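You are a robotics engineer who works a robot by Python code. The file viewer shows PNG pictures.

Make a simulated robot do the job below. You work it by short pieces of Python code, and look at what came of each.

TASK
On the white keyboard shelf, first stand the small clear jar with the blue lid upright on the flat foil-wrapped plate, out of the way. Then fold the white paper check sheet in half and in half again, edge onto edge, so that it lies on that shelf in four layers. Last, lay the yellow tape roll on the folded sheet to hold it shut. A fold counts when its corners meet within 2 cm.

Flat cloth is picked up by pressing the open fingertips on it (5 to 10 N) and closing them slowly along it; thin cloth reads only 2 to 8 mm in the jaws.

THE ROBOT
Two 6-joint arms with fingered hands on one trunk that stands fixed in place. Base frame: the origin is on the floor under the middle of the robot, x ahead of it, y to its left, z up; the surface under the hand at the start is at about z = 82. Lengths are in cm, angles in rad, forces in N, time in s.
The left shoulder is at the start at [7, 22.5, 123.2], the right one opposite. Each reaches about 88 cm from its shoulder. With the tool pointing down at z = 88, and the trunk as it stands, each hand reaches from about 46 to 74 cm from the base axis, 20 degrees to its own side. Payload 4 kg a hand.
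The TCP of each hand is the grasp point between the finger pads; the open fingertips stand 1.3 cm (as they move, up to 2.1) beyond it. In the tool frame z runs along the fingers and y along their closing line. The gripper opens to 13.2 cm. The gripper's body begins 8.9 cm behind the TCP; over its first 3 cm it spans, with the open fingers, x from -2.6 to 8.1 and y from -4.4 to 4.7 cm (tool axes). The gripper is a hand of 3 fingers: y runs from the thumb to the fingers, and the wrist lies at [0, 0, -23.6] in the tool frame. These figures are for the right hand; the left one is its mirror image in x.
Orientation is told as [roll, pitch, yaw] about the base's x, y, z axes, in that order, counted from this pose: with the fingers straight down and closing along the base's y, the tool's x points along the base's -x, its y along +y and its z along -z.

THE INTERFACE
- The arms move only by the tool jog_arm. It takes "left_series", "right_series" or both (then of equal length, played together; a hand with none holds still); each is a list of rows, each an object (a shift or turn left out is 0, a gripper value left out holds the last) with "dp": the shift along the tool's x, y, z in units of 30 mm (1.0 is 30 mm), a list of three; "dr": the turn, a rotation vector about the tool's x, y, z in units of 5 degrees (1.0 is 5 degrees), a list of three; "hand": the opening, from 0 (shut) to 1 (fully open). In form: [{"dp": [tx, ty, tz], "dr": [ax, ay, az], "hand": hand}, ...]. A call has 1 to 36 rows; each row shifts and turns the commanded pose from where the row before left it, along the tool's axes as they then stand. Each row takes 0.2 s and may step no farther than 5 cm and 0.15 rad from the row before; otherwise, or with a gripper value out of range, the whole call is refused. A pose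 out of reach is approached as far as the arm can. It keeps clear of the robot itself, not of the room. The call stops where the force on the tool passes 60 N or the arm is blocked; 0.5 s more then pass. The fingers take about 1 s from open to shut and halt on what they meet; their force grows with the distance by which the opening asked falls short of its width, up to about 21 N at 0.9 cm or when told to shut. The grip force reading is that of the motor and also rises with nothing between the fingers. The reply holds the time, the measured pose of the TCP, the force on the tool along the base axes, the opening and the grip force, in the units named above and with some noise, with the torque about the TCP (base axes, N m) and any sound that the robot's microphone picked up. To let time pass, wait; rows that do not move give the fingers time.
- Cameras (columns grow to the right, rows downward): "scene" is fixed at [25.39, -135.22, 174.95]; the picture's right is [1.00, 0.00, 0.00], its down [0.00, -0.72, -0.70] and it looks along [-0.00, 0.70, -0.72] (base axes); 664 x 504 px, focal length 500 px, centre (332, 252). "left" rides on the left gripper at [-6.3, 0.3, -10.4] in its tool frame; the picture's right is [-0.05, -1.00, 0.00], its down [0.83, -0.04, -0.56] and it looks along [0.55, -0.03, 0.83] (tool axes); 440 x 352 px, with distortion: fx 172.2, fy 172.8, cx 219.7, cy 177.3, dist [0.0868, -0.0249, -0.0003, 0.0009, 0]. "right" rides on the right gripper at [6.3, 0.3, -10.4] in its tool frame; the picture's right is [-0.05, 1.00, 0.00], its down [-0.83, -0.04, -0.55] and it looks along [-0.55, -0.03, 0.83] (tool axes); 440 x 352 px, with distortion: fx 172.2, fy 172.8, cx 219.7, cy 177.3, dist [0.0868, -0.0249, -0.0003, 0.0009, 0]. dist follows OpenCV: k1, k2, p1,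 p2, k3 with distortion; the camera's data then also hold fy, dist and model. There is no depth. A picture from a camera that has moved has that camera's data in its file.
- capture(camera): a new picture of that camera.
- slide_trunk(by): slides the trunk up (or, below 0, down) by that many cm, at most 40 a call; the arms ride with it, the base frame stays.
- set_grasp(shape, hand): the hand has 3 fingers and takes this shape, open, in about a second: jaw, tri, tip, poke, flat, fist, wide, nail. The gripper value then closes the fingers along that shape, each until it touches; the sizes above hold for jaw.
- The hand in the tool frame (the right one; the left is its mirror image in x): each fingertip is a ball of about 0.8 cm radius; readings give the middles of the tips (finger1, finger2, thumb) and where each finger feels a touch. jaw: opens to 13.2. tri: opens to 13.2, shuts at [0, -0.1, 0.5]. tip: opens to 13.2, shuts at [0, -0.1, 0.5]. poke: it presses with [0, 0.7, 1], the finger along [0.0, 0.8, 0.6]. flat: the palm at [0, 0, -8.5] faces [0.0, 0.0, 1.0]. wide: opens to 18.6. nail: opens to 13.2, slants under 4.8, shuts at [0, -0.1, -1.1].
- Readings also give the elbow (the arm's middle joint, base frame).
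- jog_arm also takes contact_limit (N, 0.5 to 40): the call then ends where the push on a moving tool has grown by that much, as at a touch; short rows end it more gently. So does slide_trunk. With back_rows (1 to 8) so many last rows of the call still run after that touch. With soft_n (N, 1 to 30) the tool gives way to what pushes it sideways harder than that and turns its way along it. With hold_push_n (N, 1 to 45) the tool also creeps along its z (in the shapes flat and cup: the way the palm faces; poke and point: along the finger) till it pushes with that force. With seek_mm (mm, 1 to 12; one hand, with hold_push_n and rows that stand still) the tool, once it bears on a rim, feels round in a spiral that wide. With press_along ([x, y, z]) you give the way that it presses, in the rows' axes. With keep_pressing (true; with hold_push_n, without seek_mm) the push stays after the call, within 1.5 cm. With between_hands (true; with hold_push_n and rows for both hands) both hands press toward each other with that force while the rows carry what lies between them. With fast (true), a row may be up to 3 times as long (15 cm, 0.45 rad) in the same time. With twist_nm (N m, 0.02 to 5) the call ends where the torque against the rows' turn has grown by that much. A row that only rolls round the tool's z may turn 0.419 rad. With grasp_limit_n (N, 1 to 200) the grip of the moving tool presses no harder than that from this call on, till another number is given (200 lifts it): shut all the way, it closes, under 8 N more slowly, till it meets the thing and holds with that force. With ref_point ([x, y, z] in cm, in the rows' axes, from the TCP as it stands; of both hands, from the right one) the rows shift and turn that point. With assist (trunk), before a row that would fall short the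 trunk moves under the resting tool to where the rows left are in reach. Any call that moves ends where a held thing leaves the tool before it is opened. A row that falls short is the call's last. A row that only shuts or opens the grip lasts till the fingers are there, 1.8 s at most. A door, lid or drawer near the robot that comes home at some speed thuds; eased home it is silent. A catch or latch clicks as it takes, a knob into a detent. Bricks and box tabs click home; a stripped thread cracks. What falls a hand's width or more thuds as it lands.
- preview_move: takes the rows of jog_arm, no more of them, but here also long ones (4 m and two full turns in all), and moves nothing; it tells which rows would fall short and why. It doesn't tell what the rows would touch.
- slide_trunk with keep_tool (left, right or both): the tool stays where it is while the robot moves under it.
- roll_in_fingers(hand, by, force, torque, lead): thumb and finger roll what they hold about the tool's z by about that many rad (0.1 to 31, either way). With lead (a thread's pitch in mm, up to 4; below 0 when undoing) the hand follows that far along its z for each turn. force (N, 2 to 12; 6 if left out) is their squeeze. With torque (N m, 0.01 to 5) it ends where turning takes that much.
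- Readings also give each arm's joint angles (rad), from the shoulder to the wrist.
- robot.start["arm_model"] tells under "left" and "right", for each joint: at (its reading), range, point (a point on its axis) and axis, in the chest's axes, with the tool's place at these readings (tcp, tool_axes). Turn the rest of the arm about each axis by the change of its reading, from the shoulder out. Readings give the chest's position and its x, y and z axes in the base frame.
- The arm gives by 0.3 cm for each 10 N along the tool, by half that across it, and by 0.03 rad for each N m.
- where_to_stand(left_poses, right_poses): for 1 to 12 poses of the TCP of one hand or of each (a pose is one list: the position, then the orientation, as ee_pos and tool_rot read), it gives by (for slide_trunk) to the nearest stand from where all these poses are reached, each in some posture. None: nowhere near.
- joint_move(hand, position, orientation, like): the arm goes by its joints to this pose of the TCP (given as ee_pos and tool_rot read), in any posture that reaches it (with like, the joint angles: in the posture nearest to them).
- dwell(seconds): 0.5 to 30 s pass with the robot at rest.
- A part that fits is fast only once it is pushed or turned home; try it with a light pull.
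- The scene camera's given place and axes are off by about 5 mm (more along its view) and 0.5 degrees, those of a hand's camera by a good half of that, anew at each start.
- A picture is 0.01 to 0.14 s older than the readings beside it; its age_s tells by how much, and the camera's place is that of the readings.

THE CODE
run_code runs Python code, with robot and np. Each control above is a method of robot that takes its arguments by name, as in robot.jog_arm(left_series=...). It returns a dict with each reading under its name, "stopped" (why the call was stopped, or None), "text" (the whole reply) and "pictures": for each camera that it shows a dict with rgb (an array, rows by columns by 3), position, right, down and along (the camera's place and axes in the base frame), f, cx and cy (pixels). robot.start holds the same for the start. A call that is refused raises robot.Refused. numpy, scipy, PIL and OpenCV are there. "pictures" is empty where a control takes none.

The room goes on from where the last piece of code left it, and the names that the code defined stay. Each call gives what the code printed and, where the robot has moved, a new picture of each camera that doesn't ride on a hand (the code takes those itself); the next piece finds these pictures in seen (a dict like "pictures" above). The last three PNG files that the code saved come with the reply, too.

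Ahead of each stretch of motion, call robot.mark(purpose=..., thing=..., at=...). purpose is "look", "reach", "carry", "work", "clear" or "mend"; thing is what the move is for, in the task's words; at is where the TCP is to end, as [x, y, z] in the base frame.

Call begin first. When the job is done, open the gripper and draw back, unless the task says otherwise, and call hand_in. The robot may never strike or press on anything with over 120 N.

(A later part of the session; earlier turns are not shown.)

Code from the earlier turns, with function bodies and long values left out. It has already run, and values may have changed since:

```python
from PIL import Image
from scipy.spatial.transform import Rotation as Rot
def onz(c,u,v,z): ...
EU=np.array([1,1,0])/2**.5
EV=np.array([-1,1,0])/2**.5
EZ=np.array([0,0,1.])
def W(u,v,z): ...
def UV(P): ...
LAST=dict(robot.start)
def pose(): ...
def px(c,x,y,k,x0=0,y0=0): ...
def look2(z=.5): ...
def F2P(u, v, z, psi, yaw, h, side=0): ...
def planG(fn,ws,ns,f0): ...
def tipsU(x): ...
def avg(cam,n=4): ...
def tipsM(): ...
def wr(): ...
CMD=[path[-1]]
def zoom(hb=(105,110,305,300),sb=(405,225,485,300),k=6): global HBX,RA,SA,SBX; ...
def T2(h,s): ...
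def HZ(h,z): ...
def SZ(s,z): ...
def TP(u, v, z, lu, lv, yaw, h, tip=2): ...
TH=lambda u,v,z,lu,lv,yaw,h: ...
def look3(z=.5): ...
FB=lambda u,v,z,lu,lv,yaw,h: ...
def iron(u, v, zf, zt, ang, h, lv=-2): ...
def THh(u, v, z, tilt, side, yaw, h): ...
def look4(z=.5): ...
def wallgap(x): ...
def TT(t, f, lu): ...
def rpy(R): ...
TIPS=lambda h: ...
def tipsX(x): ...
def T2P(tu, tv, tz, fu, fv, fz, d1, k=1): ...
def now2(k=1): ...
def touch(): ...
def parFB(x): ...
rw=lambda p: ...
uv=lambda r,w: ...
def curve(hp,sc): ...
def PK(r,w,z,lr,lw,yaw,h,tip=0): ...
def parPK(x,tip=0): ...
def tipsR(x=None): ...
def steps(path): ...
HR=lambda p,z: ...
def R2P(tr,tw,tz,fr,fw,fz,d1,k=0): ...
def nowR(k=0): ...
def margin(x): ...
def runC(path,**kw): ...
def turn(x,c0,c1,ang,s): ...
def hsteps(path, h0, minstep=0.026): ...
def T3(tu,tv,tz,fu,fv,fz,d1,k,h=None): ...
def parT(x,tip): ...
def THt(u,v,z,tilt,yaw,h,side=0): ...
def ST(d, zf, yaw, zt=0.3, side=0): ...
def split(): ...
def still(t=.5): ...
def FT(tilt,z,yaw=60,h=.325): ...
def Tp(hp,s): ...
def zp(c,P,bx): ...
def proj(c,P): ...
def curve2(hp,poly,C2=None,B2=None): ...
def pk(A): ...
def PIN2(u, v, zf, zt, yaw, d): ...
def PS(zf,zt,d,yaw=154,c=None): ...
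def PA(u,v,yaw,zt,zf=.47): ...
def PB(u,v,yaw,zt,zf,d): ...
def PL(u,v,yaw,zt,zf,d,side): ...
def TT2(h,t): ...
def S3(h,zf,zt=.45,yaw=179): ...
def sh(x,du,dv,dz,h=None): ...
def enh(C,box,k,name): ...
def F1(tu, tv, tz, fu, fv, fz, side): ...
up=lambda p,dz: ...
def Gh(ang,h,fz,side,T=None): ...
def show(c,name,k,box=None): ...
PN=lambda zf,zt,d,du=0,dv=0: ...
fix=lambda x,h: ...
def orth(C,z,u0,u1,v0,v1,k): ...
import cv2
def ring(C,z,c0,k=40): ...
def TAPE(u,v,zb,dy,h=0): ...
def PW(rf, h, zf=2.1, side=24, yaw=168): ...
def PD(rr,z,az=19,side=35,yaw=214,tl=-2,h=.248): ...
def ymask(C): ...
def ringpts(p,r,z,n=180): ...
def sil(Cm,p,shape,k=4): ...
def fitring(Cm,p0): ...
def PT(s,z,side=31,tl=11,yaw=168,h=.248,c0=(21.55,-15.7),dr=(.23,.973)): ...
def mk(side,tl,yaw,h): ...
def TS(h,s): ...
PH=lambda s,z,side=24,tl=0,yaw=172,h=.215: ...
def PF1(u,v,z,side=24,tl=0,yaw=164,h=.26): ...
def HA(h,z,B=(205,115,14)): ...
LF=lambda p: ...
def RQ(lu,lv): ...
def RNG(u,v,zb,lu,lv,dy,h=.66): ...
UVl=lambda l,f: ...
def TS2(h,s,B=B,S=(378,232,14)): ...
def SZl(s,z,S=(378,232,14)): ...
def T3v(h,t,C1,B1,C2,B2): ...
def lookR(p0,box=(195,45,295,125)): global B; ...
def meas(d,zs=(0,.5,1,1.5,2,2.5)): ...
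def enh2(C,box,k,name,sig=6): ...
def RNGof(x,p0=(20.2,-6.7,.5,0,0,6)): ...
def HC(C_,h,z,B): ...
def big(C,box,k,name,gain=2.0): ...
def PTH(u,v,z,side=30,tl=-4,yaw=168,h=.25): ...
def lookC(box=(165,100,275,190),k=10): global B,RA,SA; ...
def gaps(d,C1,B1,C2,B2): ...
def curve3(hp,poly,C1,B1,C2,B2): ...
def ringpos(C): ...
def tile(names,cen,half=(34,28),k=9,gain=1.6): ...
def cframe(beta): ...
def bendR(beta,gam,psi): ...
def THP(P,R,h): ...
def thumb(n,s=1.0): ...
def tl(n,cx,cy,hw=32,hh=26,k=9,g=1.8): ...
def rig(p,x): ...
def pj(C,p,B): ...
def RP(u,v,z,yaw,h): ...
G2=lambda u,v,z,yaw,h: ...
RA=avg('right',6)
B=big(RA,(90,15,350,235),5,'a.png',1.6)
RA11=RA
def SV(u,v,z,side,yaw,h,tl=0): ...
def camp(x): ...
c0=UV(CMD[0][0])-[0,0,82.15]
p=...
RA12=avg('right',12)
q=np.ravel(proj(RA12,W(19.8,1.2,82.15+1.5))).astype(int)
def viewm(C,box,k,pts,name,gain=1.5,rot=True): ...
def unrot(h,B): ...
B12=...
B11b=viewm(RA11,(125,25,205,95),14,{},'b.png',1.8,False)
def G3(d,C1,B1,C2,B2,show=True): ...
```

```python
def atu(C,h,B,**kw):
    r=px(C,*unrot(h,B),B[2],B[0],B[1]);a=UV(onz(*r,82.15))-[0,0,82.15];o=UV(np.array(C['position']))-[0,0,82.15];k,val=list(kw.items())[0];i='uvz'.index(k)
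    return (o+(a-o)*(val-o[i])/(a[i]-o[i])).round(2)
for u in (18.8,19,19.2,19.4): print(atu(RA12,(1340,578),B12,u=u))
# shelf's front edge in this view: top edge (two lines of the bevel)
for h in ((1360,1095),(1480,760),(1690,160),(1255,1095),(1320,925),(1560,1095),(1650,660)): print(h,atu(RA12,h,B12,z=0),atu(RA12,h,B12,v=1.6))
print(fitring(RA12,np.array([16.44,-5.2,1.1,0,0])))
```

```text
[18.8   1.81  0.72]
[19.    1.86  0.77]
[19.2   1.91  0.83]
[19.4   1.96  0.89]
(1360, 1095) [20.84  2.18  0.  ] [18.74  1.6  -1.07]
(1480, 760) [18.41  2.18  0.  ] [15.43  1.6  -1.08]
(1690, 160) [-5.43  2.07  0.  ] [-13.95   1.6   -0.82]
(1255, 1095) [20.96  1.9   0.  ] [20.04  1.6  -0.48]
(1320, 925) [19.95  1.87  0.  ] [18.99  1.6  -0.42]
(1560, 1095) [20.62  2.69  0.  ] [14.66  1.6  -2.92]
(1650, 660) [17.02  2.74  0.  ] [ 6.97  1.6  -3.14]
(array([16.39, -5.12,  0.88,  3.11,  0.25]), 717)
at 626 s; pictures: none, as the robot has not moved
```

```python
def P2(tu,tv,tz,fu,fv,fz,psi=0):
    T=W(tu,tv,82.15+tz);F=W(fu,fv,82.15+fz);e=F-T;L=np.linalg.norm(e);e=e/L
    yy=np.sqrt(L*L-1.22**2-.01);h=max((yy-1.72)/13.2,0)
    l=np.cross(EZ,e);l/=np.linalg.norm(l);n=np.cross(e,l);s=np.radians(psi);m=np.cos(s)*l+np.sin(s)*n
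    a=np.array([-1.22,yy,.1])/L;b=np.array([1.,0,0]);b=b-a*(a@b);b/=np.linalg.norm(b)
    R=np.c_[e,m,np.cross(e,m)]@np.c_[a,b,np.cross(a,b)].T
    return THP(T,R,h)
def blend(a,b,n,lift=0):
    from scipy.spatial.transform import Slerp
    S=Slerp([0,1],Rot.from_matrix([a[1],b[1]]));out=[]
    for k in range(1,n+1):
        t=k/n;t=.5*t+.5*(3*t*t-2*t**3);out.append((a[0]*(1-t)+b[0]*t+lift*np.sin(np.pi*t)*EZ,S(t).as_matrix(),a[2]*(1-t)+b[2]*t))
    return out
for T in ((22.5,2.0,1.45),(20.3,1.3,1.5),(21.1,3.4,-.1),(19.9,2.15,2.2)):
    x=P2(*T,13.33,-2.08,4.05);print(margin(x),round(x[2],3),tipsX(x).round(2).tolist(),camp(x),np.round([-x[1][:,2]@EU,-x[1][:,2]@EV,-x[1][2,2]],2))
xa=P2(22.7,2.1,3.0,13.33,-2.08,5.6)
p=blend(CMD[0],xa,18,2.0);print(steps(p),min(margin(x)[0] for x in p));print([tipsX(x)[:,2].min().round(1) for x in p]);print([camp(x)[2] for x in p])
print(curve3([unrot(h,B12) for h in [(650,755),(690,765),(830,700)]],[(530,222),(620,190),(730,195),(900,300),(1050,390),(1119,470)],RA12,B12,RA11,B11b))
```

```text
(0.57, 1.84) 0.65 [[14.57, -4.18, 3.98], [13.33, -2.08, 4.05], [22.5, 2.0, 1.45]] [23.7 -5.  13.1] [0.24 0.11 0.97]
(0.56, 1.77) 0.481 [[14.69, -4.1, 3.94], [13.33, -2.08, 4.05], [20.3, 1.3, 1.5]] [23.6 -4.7 12.8] [0.29 0.14 0.95]
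(0.5, 1.62) 0.65 [[14.94, -3.91, 3.94], [13.33, -2.08, 4.05], [21.1, 3.4, -0.1]] [25.2 -2.2 11.7] [0.33 0.24 0.91]
(0.5, 1.67) 0.471 [[14.94, -3.91, 3.96], [13.33, -2.08, 4.05], [19.9, 2.15, 2.2]] [23.1 -3.9 13.5] [0.2  0.13 0.97]
0.122 0.4
[np.float64(4.7), np.float64(5.0), np.float64(5.4), np.float64(5.8), np.float64(5.9), np.float64(5.9), np.float64(5.9), np.float64(5.7), np.float64(5.5), np.float64(5.3), np.float64(4.9), np.float64(4.6), np.float64(4.2), np.float64(3.9), np.float64(3.6), np.float64(3.3), np.float64(3.1), np.float64(3.0)]
[np.float64(3.9), np.float64(4.5), np.float64(5.2), np.float64(6.1), np.float64(7.1), np.float64(8.1), np.float64(9.1), np.float64(10.1), np.float64(11.1), np.float64(11.9), np.float64(12.7), np.float64(13.3), np.float64(13.8), np.float64(14.1), np.float64(14.4), np.float64(14.5), np.float64(14.6), np.float64(14.7)]
[[21.57  0.22  0.84  0.  ]
 [21.57  0.37  0.83  0.01]
 [21.4   0.79  0.99  0.  ]]
at 626 s; pictures: none, as the robot has not moved
```

```python
robot.mark(purpose="mend",thing="corners of the folded check sheet",at=[float(x) for x in P2(22.5,2.0,1.5,13.33,-2.08,4.55)[0]])
xb=P2(22.5,2.0,1.5,13.33,-2.08,4.55)
p=blend(CMD[0],xa,17,2.0)+blend(xa,xb,3)
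r=runC(p+[p[-1]])
RA13=avg('right',8)
Image.fromarray(cv2.resize(RA13['m'].astype(np.uint8),None,fx=2.5,fy=2.5,interpolation=cv2.INTER_LANCZOS4)).save('b.png')
q=np.ravel(proj(RA13,W(20.3,1.2,82.15+1.5))).astype(int);print(q)
PT={'A':(20.24,2.45,.55),'Dp':(20.98,1.2,1.45),'Da':(19.11,1.66,2.3),'D':(19.22,.81,2.15),'pk':(20.59,.51,2.15),'th':tipsM()[2]}
B13=viewm(RA13,(q[0]-50,q[1]-45,q[0]+50,q[1]+45),12,PT,'a.png',1.6,False)
print(fitring(RA13,np.array([16.44,-5.2,1.1,0,0])))
```

```text
t 630.8 stop None w 8.64 gf 0.0 q [2.276, 0.541, 0.0, 1.946, 1.834, 0.658, -0.532]
[[14.51, -4.16, 4.44], [13.22, -2.14, 4.51], [22.44, 1.99, 1.45]] ('F uvz', array([-0.2,  0.5, -0.7]), 'M uvz', array([0.01, 0.01, 0.01])) mean None touch None
[176 172]
(array([16.61, -5.29,  0.96,  0.75,  2.57]), 597)
at 631 s; pictures: scene, b.png, a.png
```

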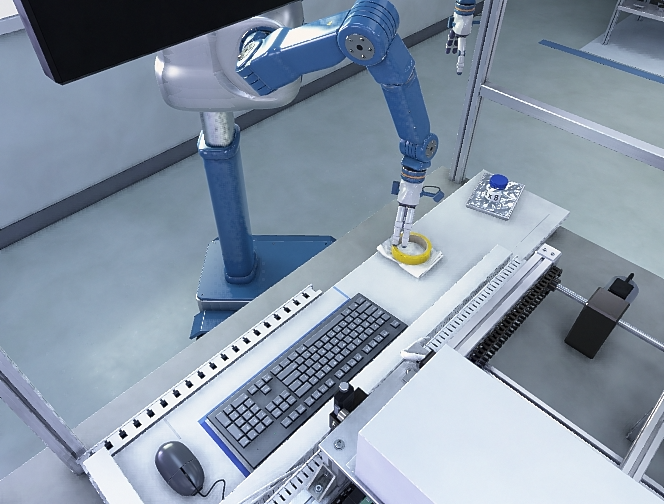

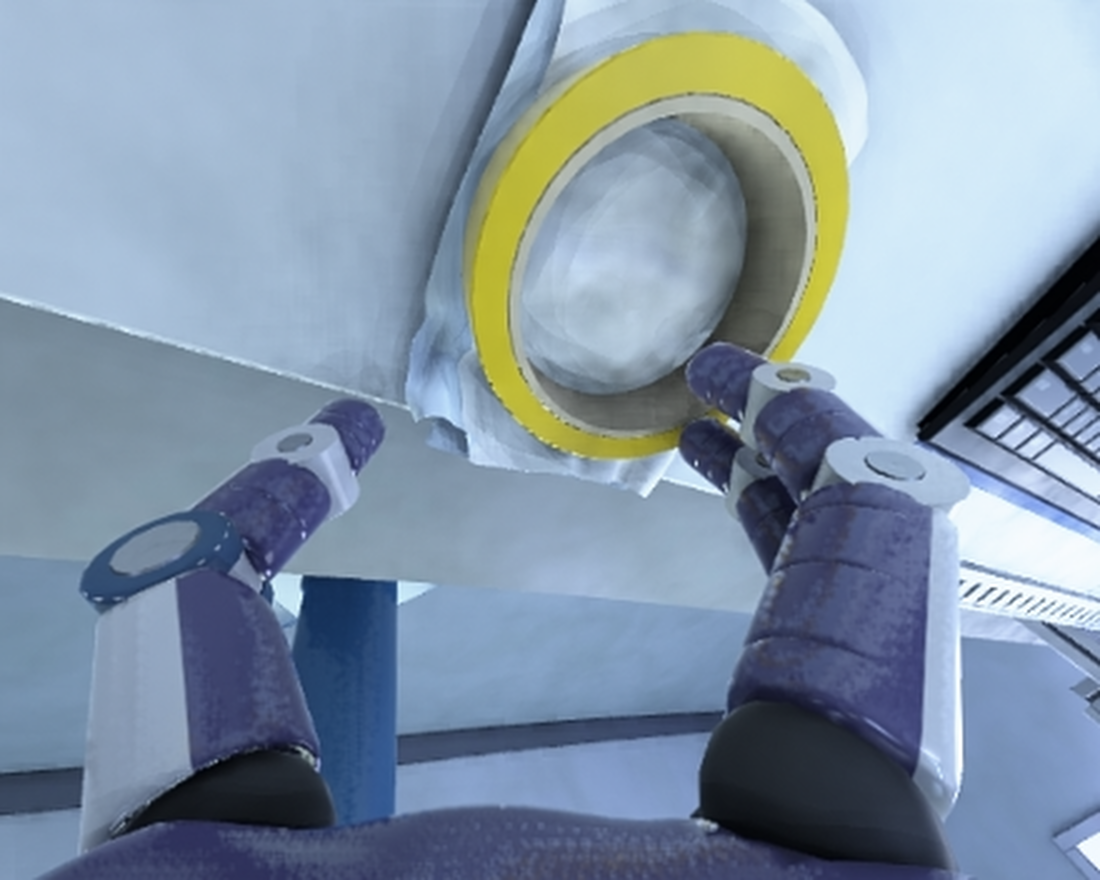

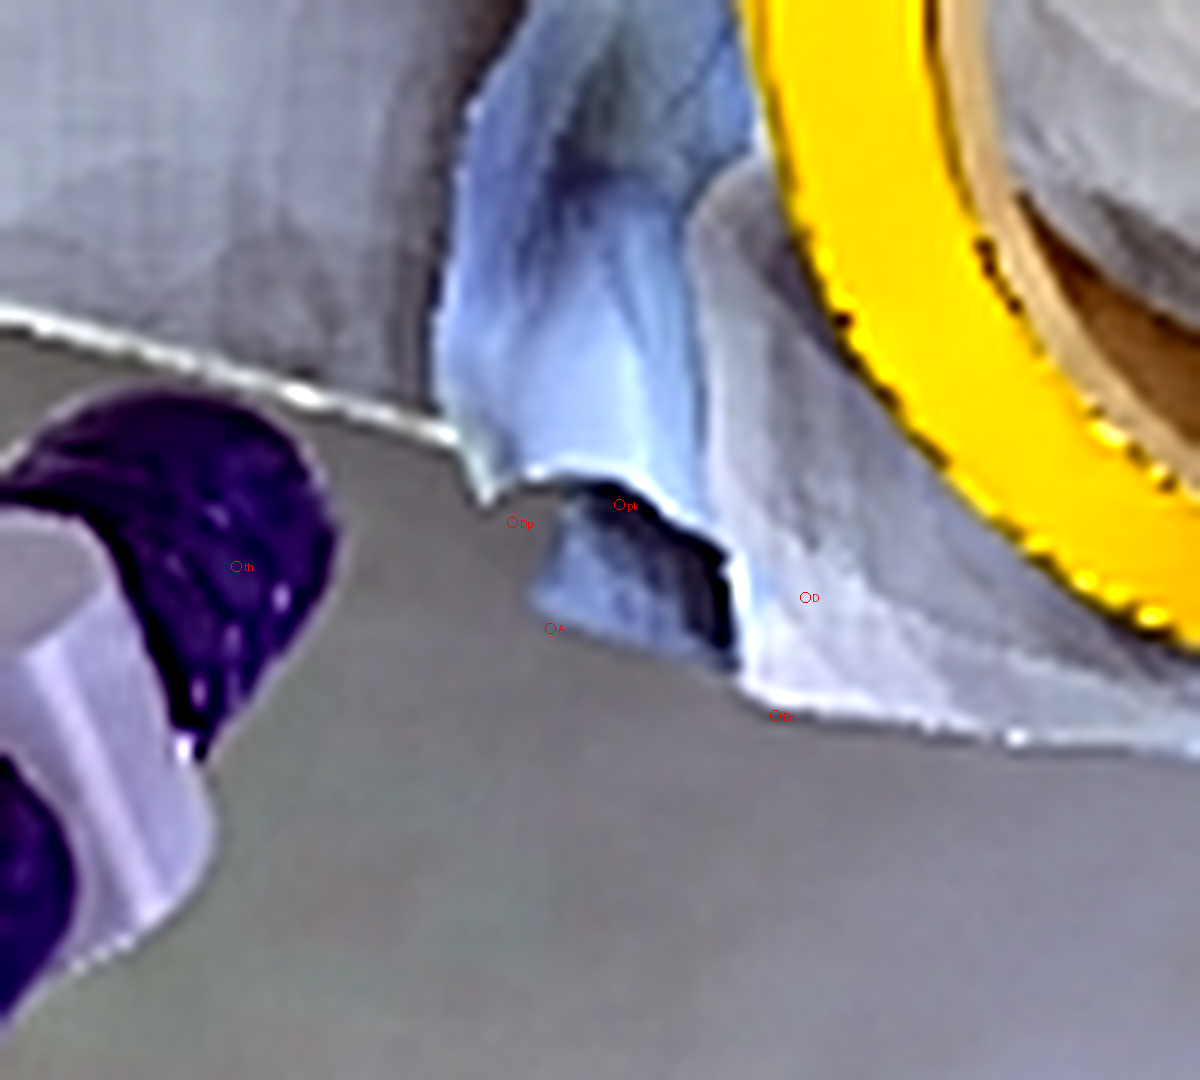

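```python
S0=(22.5,2.0,1.5,13.33,-2.08,4.55)
S1=(21.2,1.6,1.55,13.33,-2.08,4.1)
p=planG(P2,[(22.5,2.0,1.55,13.33,-2.08,4.1),S1],[3,7],S0)
r=runC(p+[p[-1]]*2)
def lookK(pts={},k=12,hw=50,hh=45,c=(20.3,1.2,1.5),rot=False):
    global RA,B
    RA=avg('right',8);q=np.ravel(proj(RA,W(c[0],c[1],82.15+c[2]))).astype(int)
    B=viewm(RA,(max(q[0]-hw,0),max(q[1]-hh,0),q[0]+hw,q[1]+hh),k,pts,'a.png',1.6,rot)
lookK();print(fitring(RA,np.array([16.44,-5.2,1.1,0,0])),CMD[0][2]*13.2)
```

```text
t 633.3 stop None w 7.19 gf 0.1 q [2.281, 0.579, 0.0, 1.951, 1.799, 0.67, -0.56]
[[14.72, -4.24, 3.97], [13.41, -2.24, 3.97], [21.25, 1.39, 1.52]] ('F uvz', array([0.8, 0.3, 0.5]), 'M uvz', array([ 0.  ,  0.03, -0.02])) mean [-0.61, 0.15, 0.44] touch [-, [-0.78, 4.58, 1.43], -]
(array([16.24, -5.28,  1.  , -2.47,  5.69]), 620) 7.2512540929348335
at 633 s; pictures: scene, a.png
```

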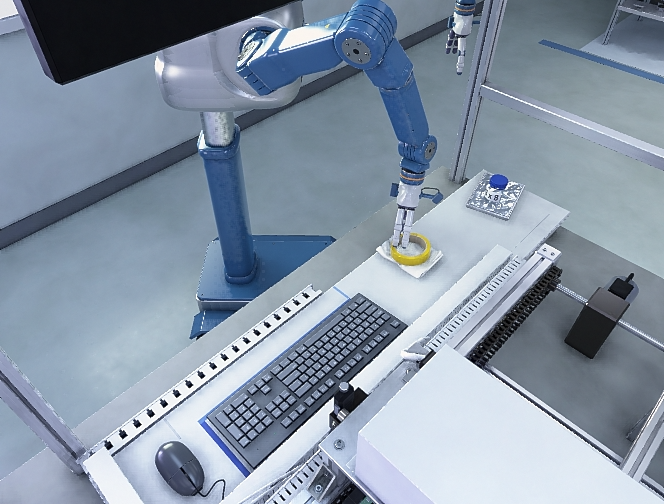

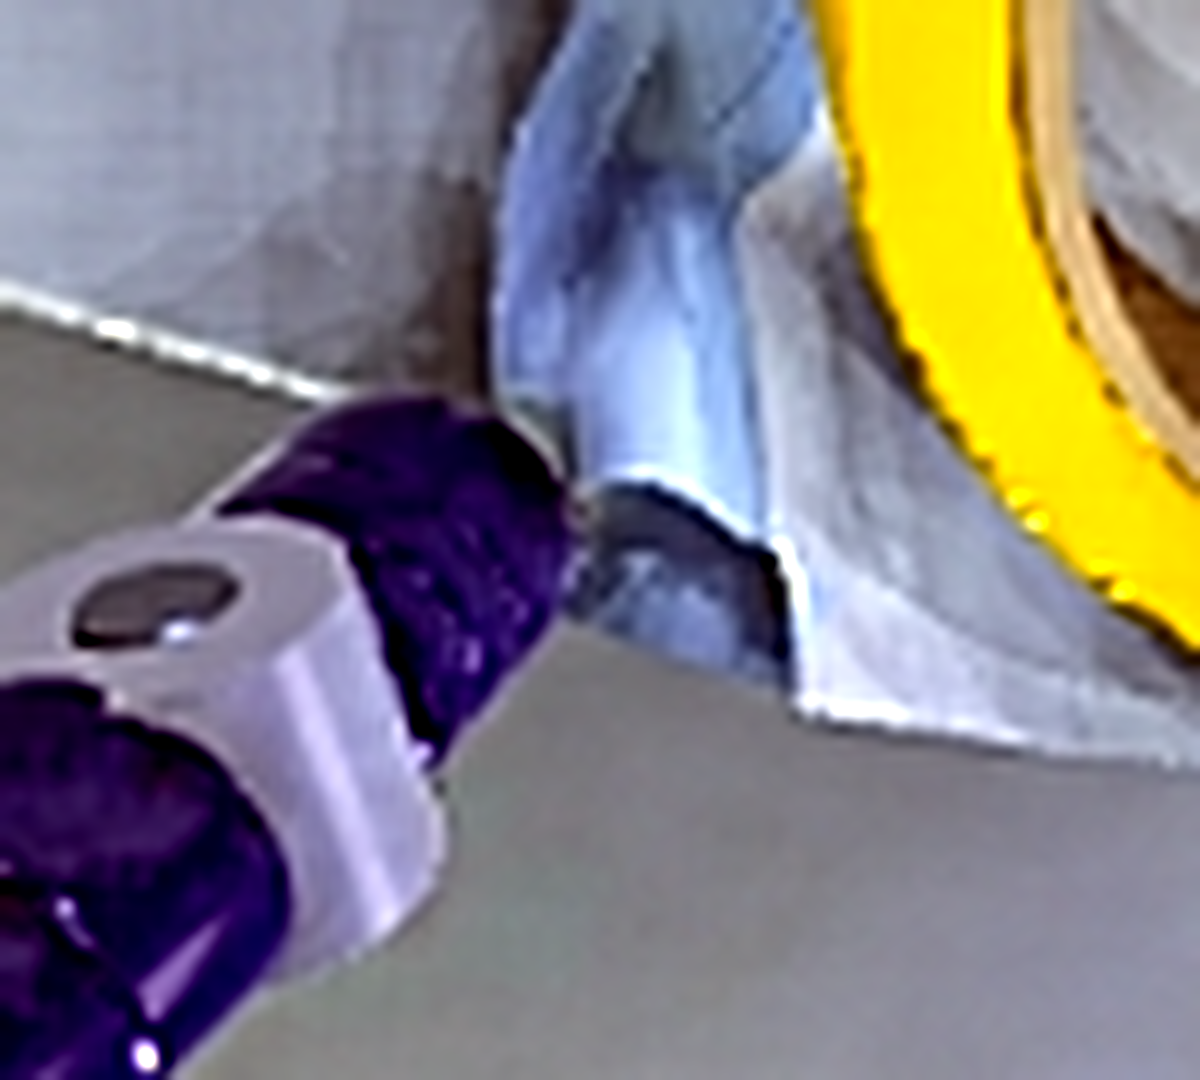

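```python
S2=(20.15,1.42,1.55,13.33,-2.08,3.98)
p=planG(P2,[(21.15,1.6,1.55,13.33,-2.08,3.99),S2],[1,6],S1)
r=runC(p+[p[-1]]*2)
lookK();print(fitring(RA,np.array([16.44,-5.2,1.1,0,0])),CMD[0][2]*13.2)
```

```text
t 635.3 stop None w 6.22 gf 0.1 q [2.283, 0.585, 0.0, 1.969, 1.735, 0.682, -0.559]
[[14.79, -4.18, 3.88], [13.34, -2.17, 4.03], [20.23, 1.21, 1.63]] ('F uvz', array([-0.1,  0.4,  0.4]), 'M uvz', array([0.01, 0.01, 0.01])) mean [-0.26, -0.14, 0.49] touch [-, [-0.97, 3.95, 1.34], -]
(array([16.25, -5.54,  1.07, -2.93,  4.89]), 570) 6.22788651151991
at 635 s; pictures: scene, a.png
```

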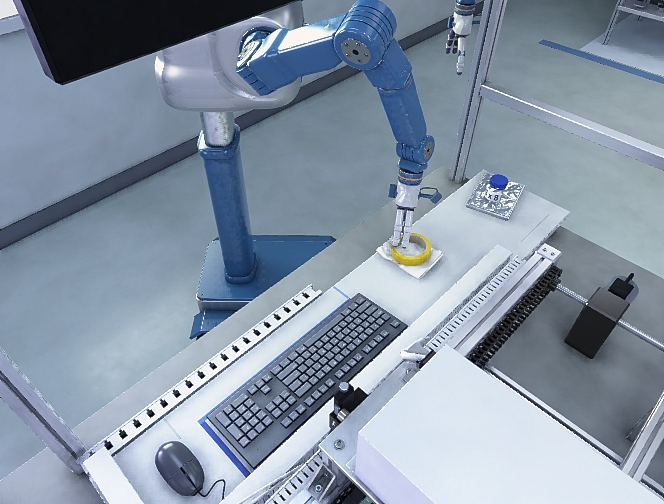

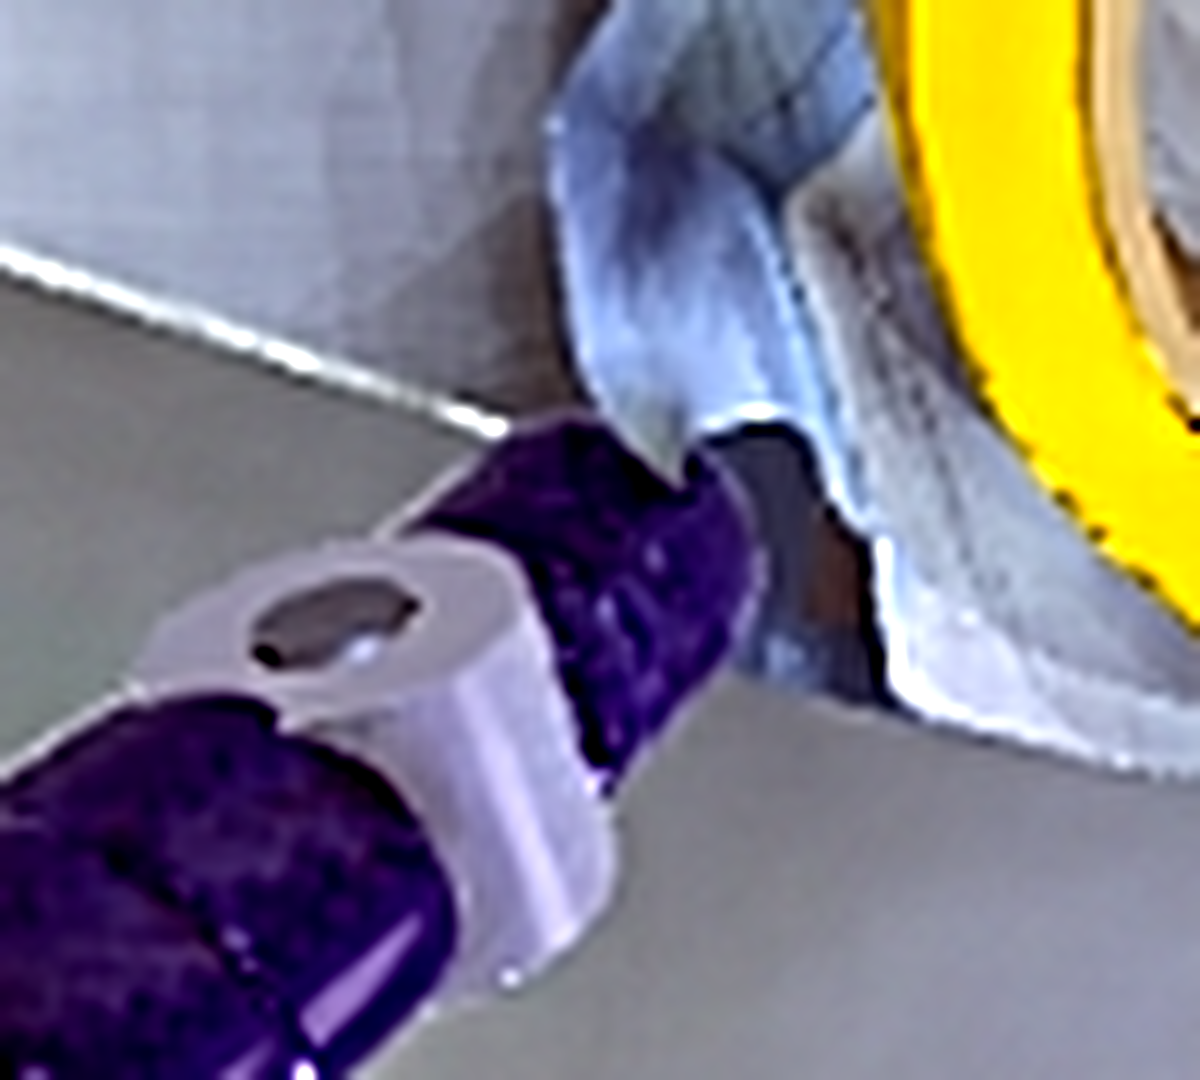

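```python
S3=(22.3,1.25,2.2,13.33,-2.08,3.98)
p=planG(P2,[(21.6,1.9,1.45,13.33,-2.08,3.98),(22.4,1.8,1.8,13.33,-2.08,3.98),S3],[5,3,2],S2)
r=runC(p+[p[-1]]*2)
lookK();print(fitring(RA,np.array([16.44,-5.2,1.1,0,0])),CMD[0][2]*13.2)
```

```text
t 637.8 stop None w 7.85 gf 0.1 q [2.33, 0.681, 0.0, 1.934, 1.866, 0.665, -0.616]
[[14.41, -4.41, 3.93], [13.34, -2.3, 4.06], [22.17, 0.97, 2.29]] ('F uvz', array([ 0.2, -0.4,  0.2]), 'M uvz', array([-0.01, -0.01,  0.02])) mean [0.3, -0.37, 0.56] touch [-, [-0.74, 5.02, 1.41], -]
(array([16.31, -5.65,  1.  , -2.66,  5.7 ]), 622) 7.935040134561849
at 638 s; pictures: scene, a.png
```

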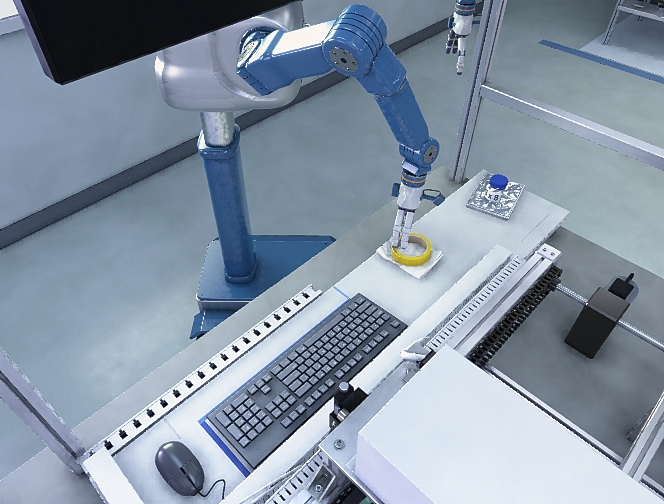

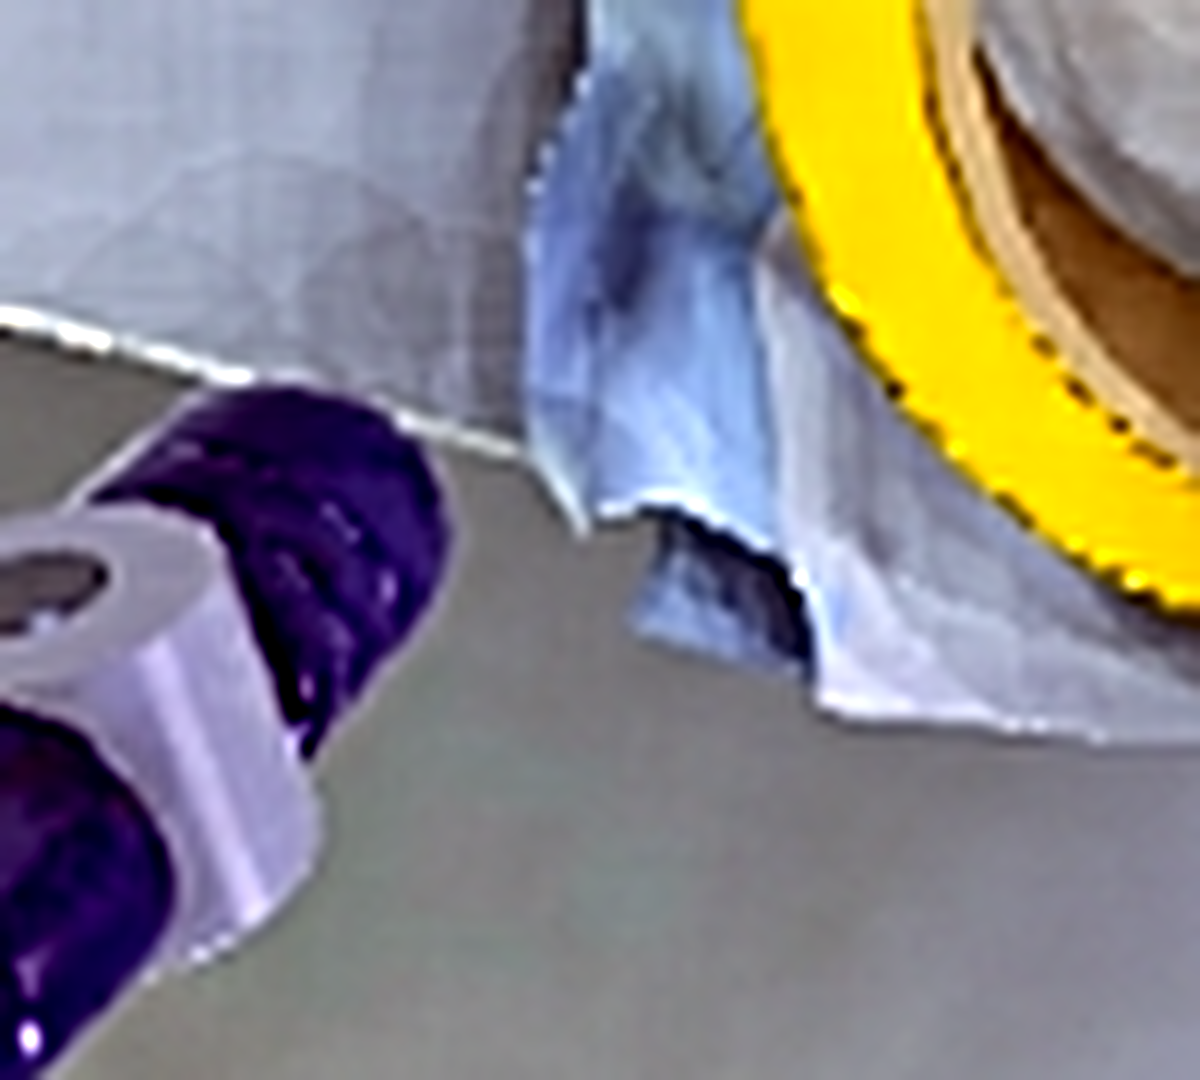

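```python
for n,h,z in (('A',(630,630),.4),('Dp',(585,535),1.35),('Da',(828,705),2.1),('th',(318,520),2.29)): print(n,HC(RA,h,z,B[:3]))
PIN=(13.33,-2.08,3.96)
S4=(20.6,1.58,1.22,*PIN)
p=planG(P2,[(21.45,1.47,1.95,*PIN),S4],[4,6],S3)
r=runC(p+[p[-1]]*2)
lookK();print(fitring(RA,np.array([16.3,-5.6,1.1,-3,5])),CMD[0][2]*13.2)
```

```text
A [19.78, 2.48]
Dp [20.46, 1.17]
Da [18.61, 1.58]
th [22.13, 0.98]
t 640.3 stop None w 6.87 gf 0.1 q [2.26, 0.541, 0.0, 1.958, 1.758, 0.674, -0.531]
[[14.73, -4.19, 3.9], [13.35, -2.26, 3.87], [20.8, 1.52, 1.14]] ('F uvz', array([-0.5,  0.5,  1.1]), 'M uvz', array([-0.  ,  0.08,  0.01])) mean [0.09, -0.1, 0.94] touch [-, [-0.68, 4.45, 1.55], -]
(array([16.35, -5.61,  1.01, -3.83,  6.15]), 592) 6.780452929109131
at 640 s; pictures: scene, a.png
```

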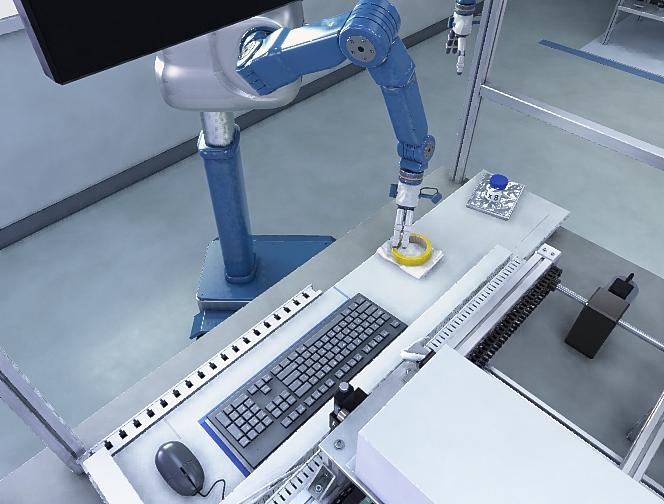

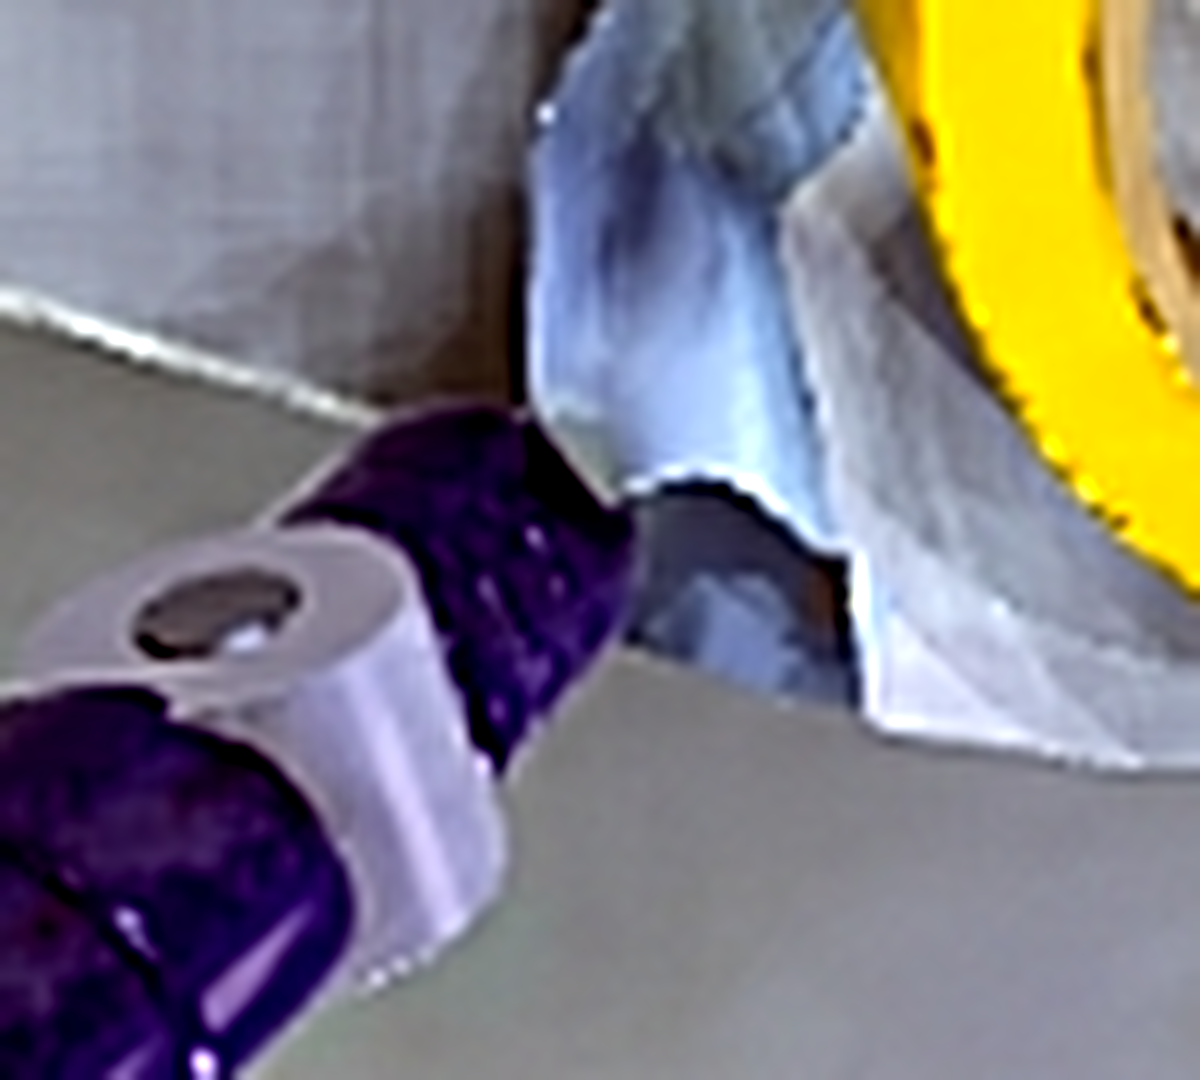

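```python
RA14=RA;B14=B
th=np.array(tipsM()[2]);print(th,pj(RA14,th,B14[:3]))
for z in (1.0,1.2,1.4,1.6,1.8,2.0):
    p_=np.r_[HC(RA14,(615,503),z,B14[:3]),z];print(z,p_,round(np.linalg.norm(p_-th),2),HC(RA14,(880,725),z+.7,B14[:3]),HC(RA14,(505,528),z,B14[:3]))
print(LAST['right_fingertips'],LAST['right_gripper_width'])
```

```text
[20.8   1.52  1.14] [509.   537.39]
1.0 [20.27  1.15  1.  ] 0.66 [18.26, 1.79] [20.81, 1.54]
1.2 [20.33  1.05  1.2 ] 0.67 [18.36, 1.67] [20.85, 1.43]
1.4 [20.38  0.94  1.4 ] 0.76 [18.45, 1.55] [20.9, 1.33]
1.6 [20.44  0.84  1.6 ] 0.9 [18.55, 1.43] [20.95, 1.22]
1.8 [20.5   0.74  1.8 ] 1.06 [18.64, 1.31] [21.0, 1.11]
2.0 [20.55  0.64  2.  ] 1.26 [18.74, 1.19] [21.04, 1.0]
[[1.19, 4.3, 0.46], [-1.18, 4.31, 0.59], [0.01, -4.4, 0.39]] 6.87
at 640 s; pictures: none, as the robot has not moved
```

```python
S5=(22.3,0.35,1.35,*PIN);S6=(20.75,0.35,1.2,*PIN)
p=planG(P2,[(21.9,1.7,1.25,*PIN),(22.45,1.1,1.35,*PIN),S5],[4,2,2],S4)
r=runC(p)
p=planG(P2,[S6],[9],S5)
r=runC(p+[p[-1]]*2)
lookK();print(fitring(RA,np.array([16.3,-5.6,1.1,-3,5])),CMD[0][2]*13.2)
```

```text
t 642.4 stop None w 7.78 gf 0.0 q [2.258, 0.569, 0.0, 1.878, 1.951, 0.679, -0.541]
[[14.39, -4.36, 3.91], [13.36, -2.28, 4.01], [22.13, 0.28, 1.45]] ('F uvz', array([-0.2, -0.2,  1.3]), 'M uvz', array([ 0.06,  0.04, -0.01])) mean None touch [-, [-0.7, 4.9, 1.53], -]
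t 645.0 stop None w 6.53 gf 0.0 q [2.236, 0.525, 0.0, 1.887, 1.901, 0.702, -0.525]
[[14.49, -4.34, 3.84], [13.51, -2.05, 3.87], [20.94, 0.3, 1.13]] ('F uvz', array([-0.6,  0.3,  0.7]), 'M uvz', array([-0.03,  0.06, -0.02])) mean [0.01, -0.21, 0.95] touch [-, [-0.71, 4.1, 1.48], -]
(array([16.44, -5.91,  1.01, -3.68,  6.58]), 622) 6.470268615863582
at 645 s; pictures: scene, a.png
```

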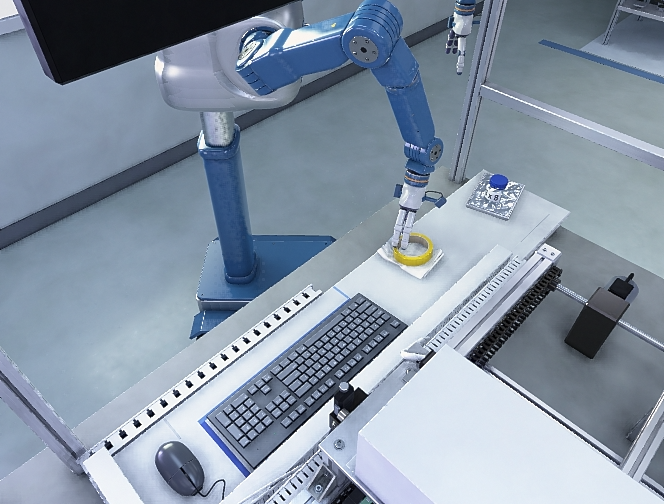

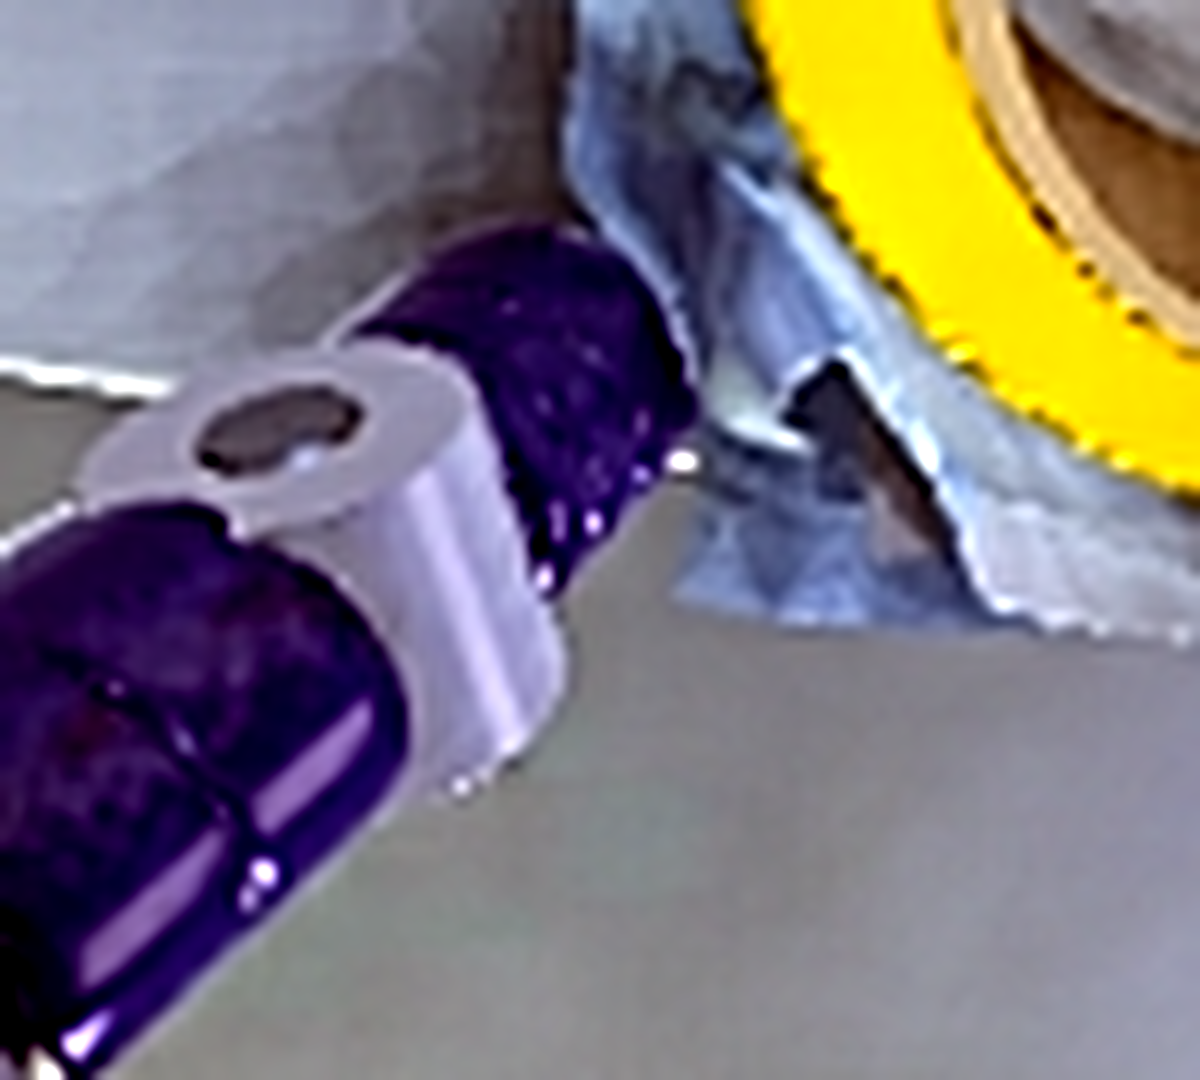

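```python
for n,h,z in (('A',(680,595),.4),('Dp',(808,440),1.35),('Da',(1000,605),2.5),('pk',(840,360),2.4)): print(n,HC(RA,h,z,B[:3]))
S7=(20.2,0.5,1.17,*PIN)
p=planG(P2,[S7],[4],S6)
r=runC(p+[p[-1]]*2)
lookK();print(fitring(RA,np.array([16.3,-5.6,1.1,-3,5])),CMD[0][2]*13.2)
```

```text
A [19.49, 2.27]
Dp [19.26, 0.26]
Da [18.08, 0.59]
pk [19.55, -0.93]
t 646.2 stop None w 5.95 gf 0.1 q [2.227, 0.508, 0.0, 1.901, 1.855, 0.703, -0.52]
[[14.48, -4.37, 3.65], [13.24, -2.33, 3.86], [20.16, 0.22, 1.12]] ('F uvz', array([-0.6, -0.4,  0.5]), 'M uvz', array([-0.01,  0.02, -0.01])) mean [-0.27, 0.0, 1.1] touch [-, [-0.64, 3.94, 1.45], -]
(array([16.5 , -5.91,  1.08, -3.8 ,  6.4 ]), 696) 6.03493391332254
at 646 s; pictures: scene, a.png
```

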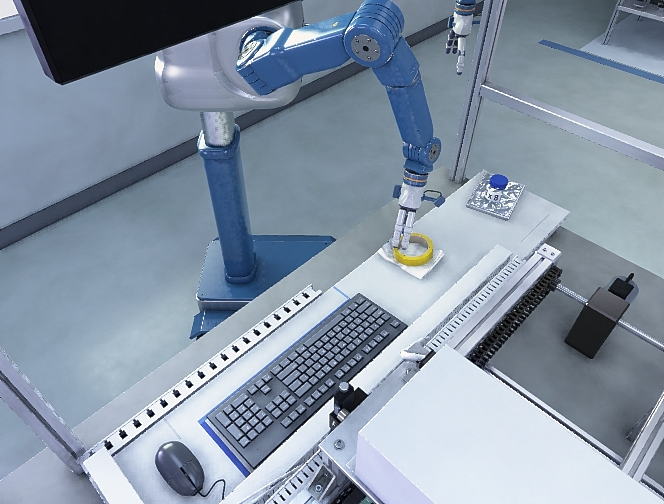

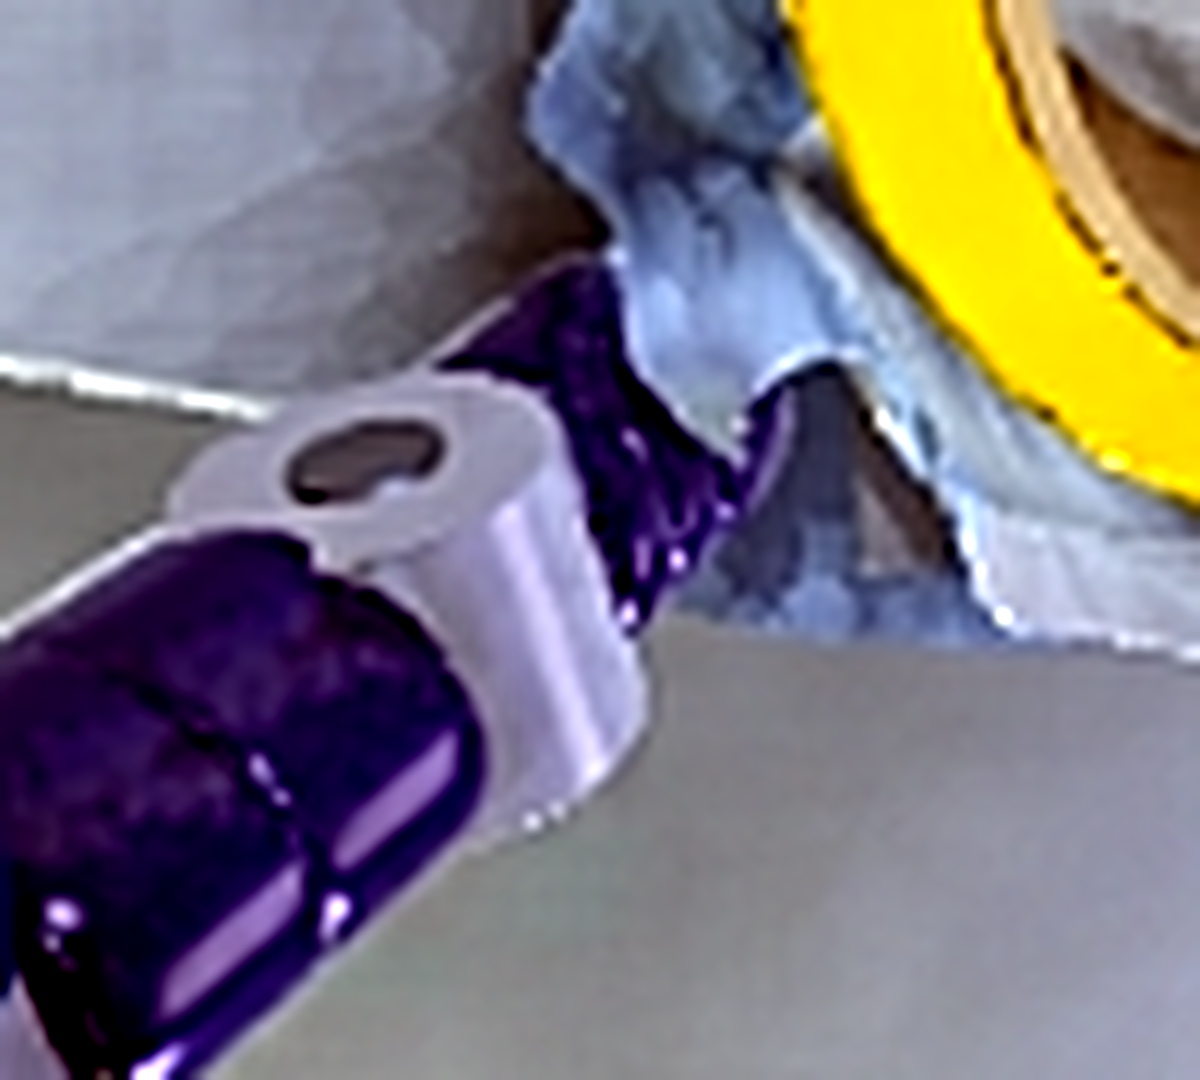

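```python
S8=(22.4,1.4,1.4,*PIN)
p=planG(P2,[(21.3,0.9,1.05,*PIN),S8],[5,4],S7)
r=runC(p+[p[-1]]*2)
lookK();print(fitring(RA,np.array([16.3,-5.6,1.1,-3,5])),CMD[0][2]*13.2)
```

```text
t 648.7 stop None w 8.22 gf 0.1 q [2.274, 0.574, 0.0, 1.92, 1.874, 0.656, -0.557]
[[14.54, -4.32, 3.92], [13.37, -2.23, 3.97], [22.36, 1.18, 1.39]] ('F uvz', array([-0.3,  0. ,  0.5]), 'M uvz', array([0.01, 0.03, 0.01])) mean [0.42, -0.28, 0.2] touch [-, [-0.7, 5.15, 1.46], -]
(array([16.36, -5.96,  1.02, -1.39,  5.85]), 678) 8.251484342864902
at 649 s; pictures: scene, a.png
```

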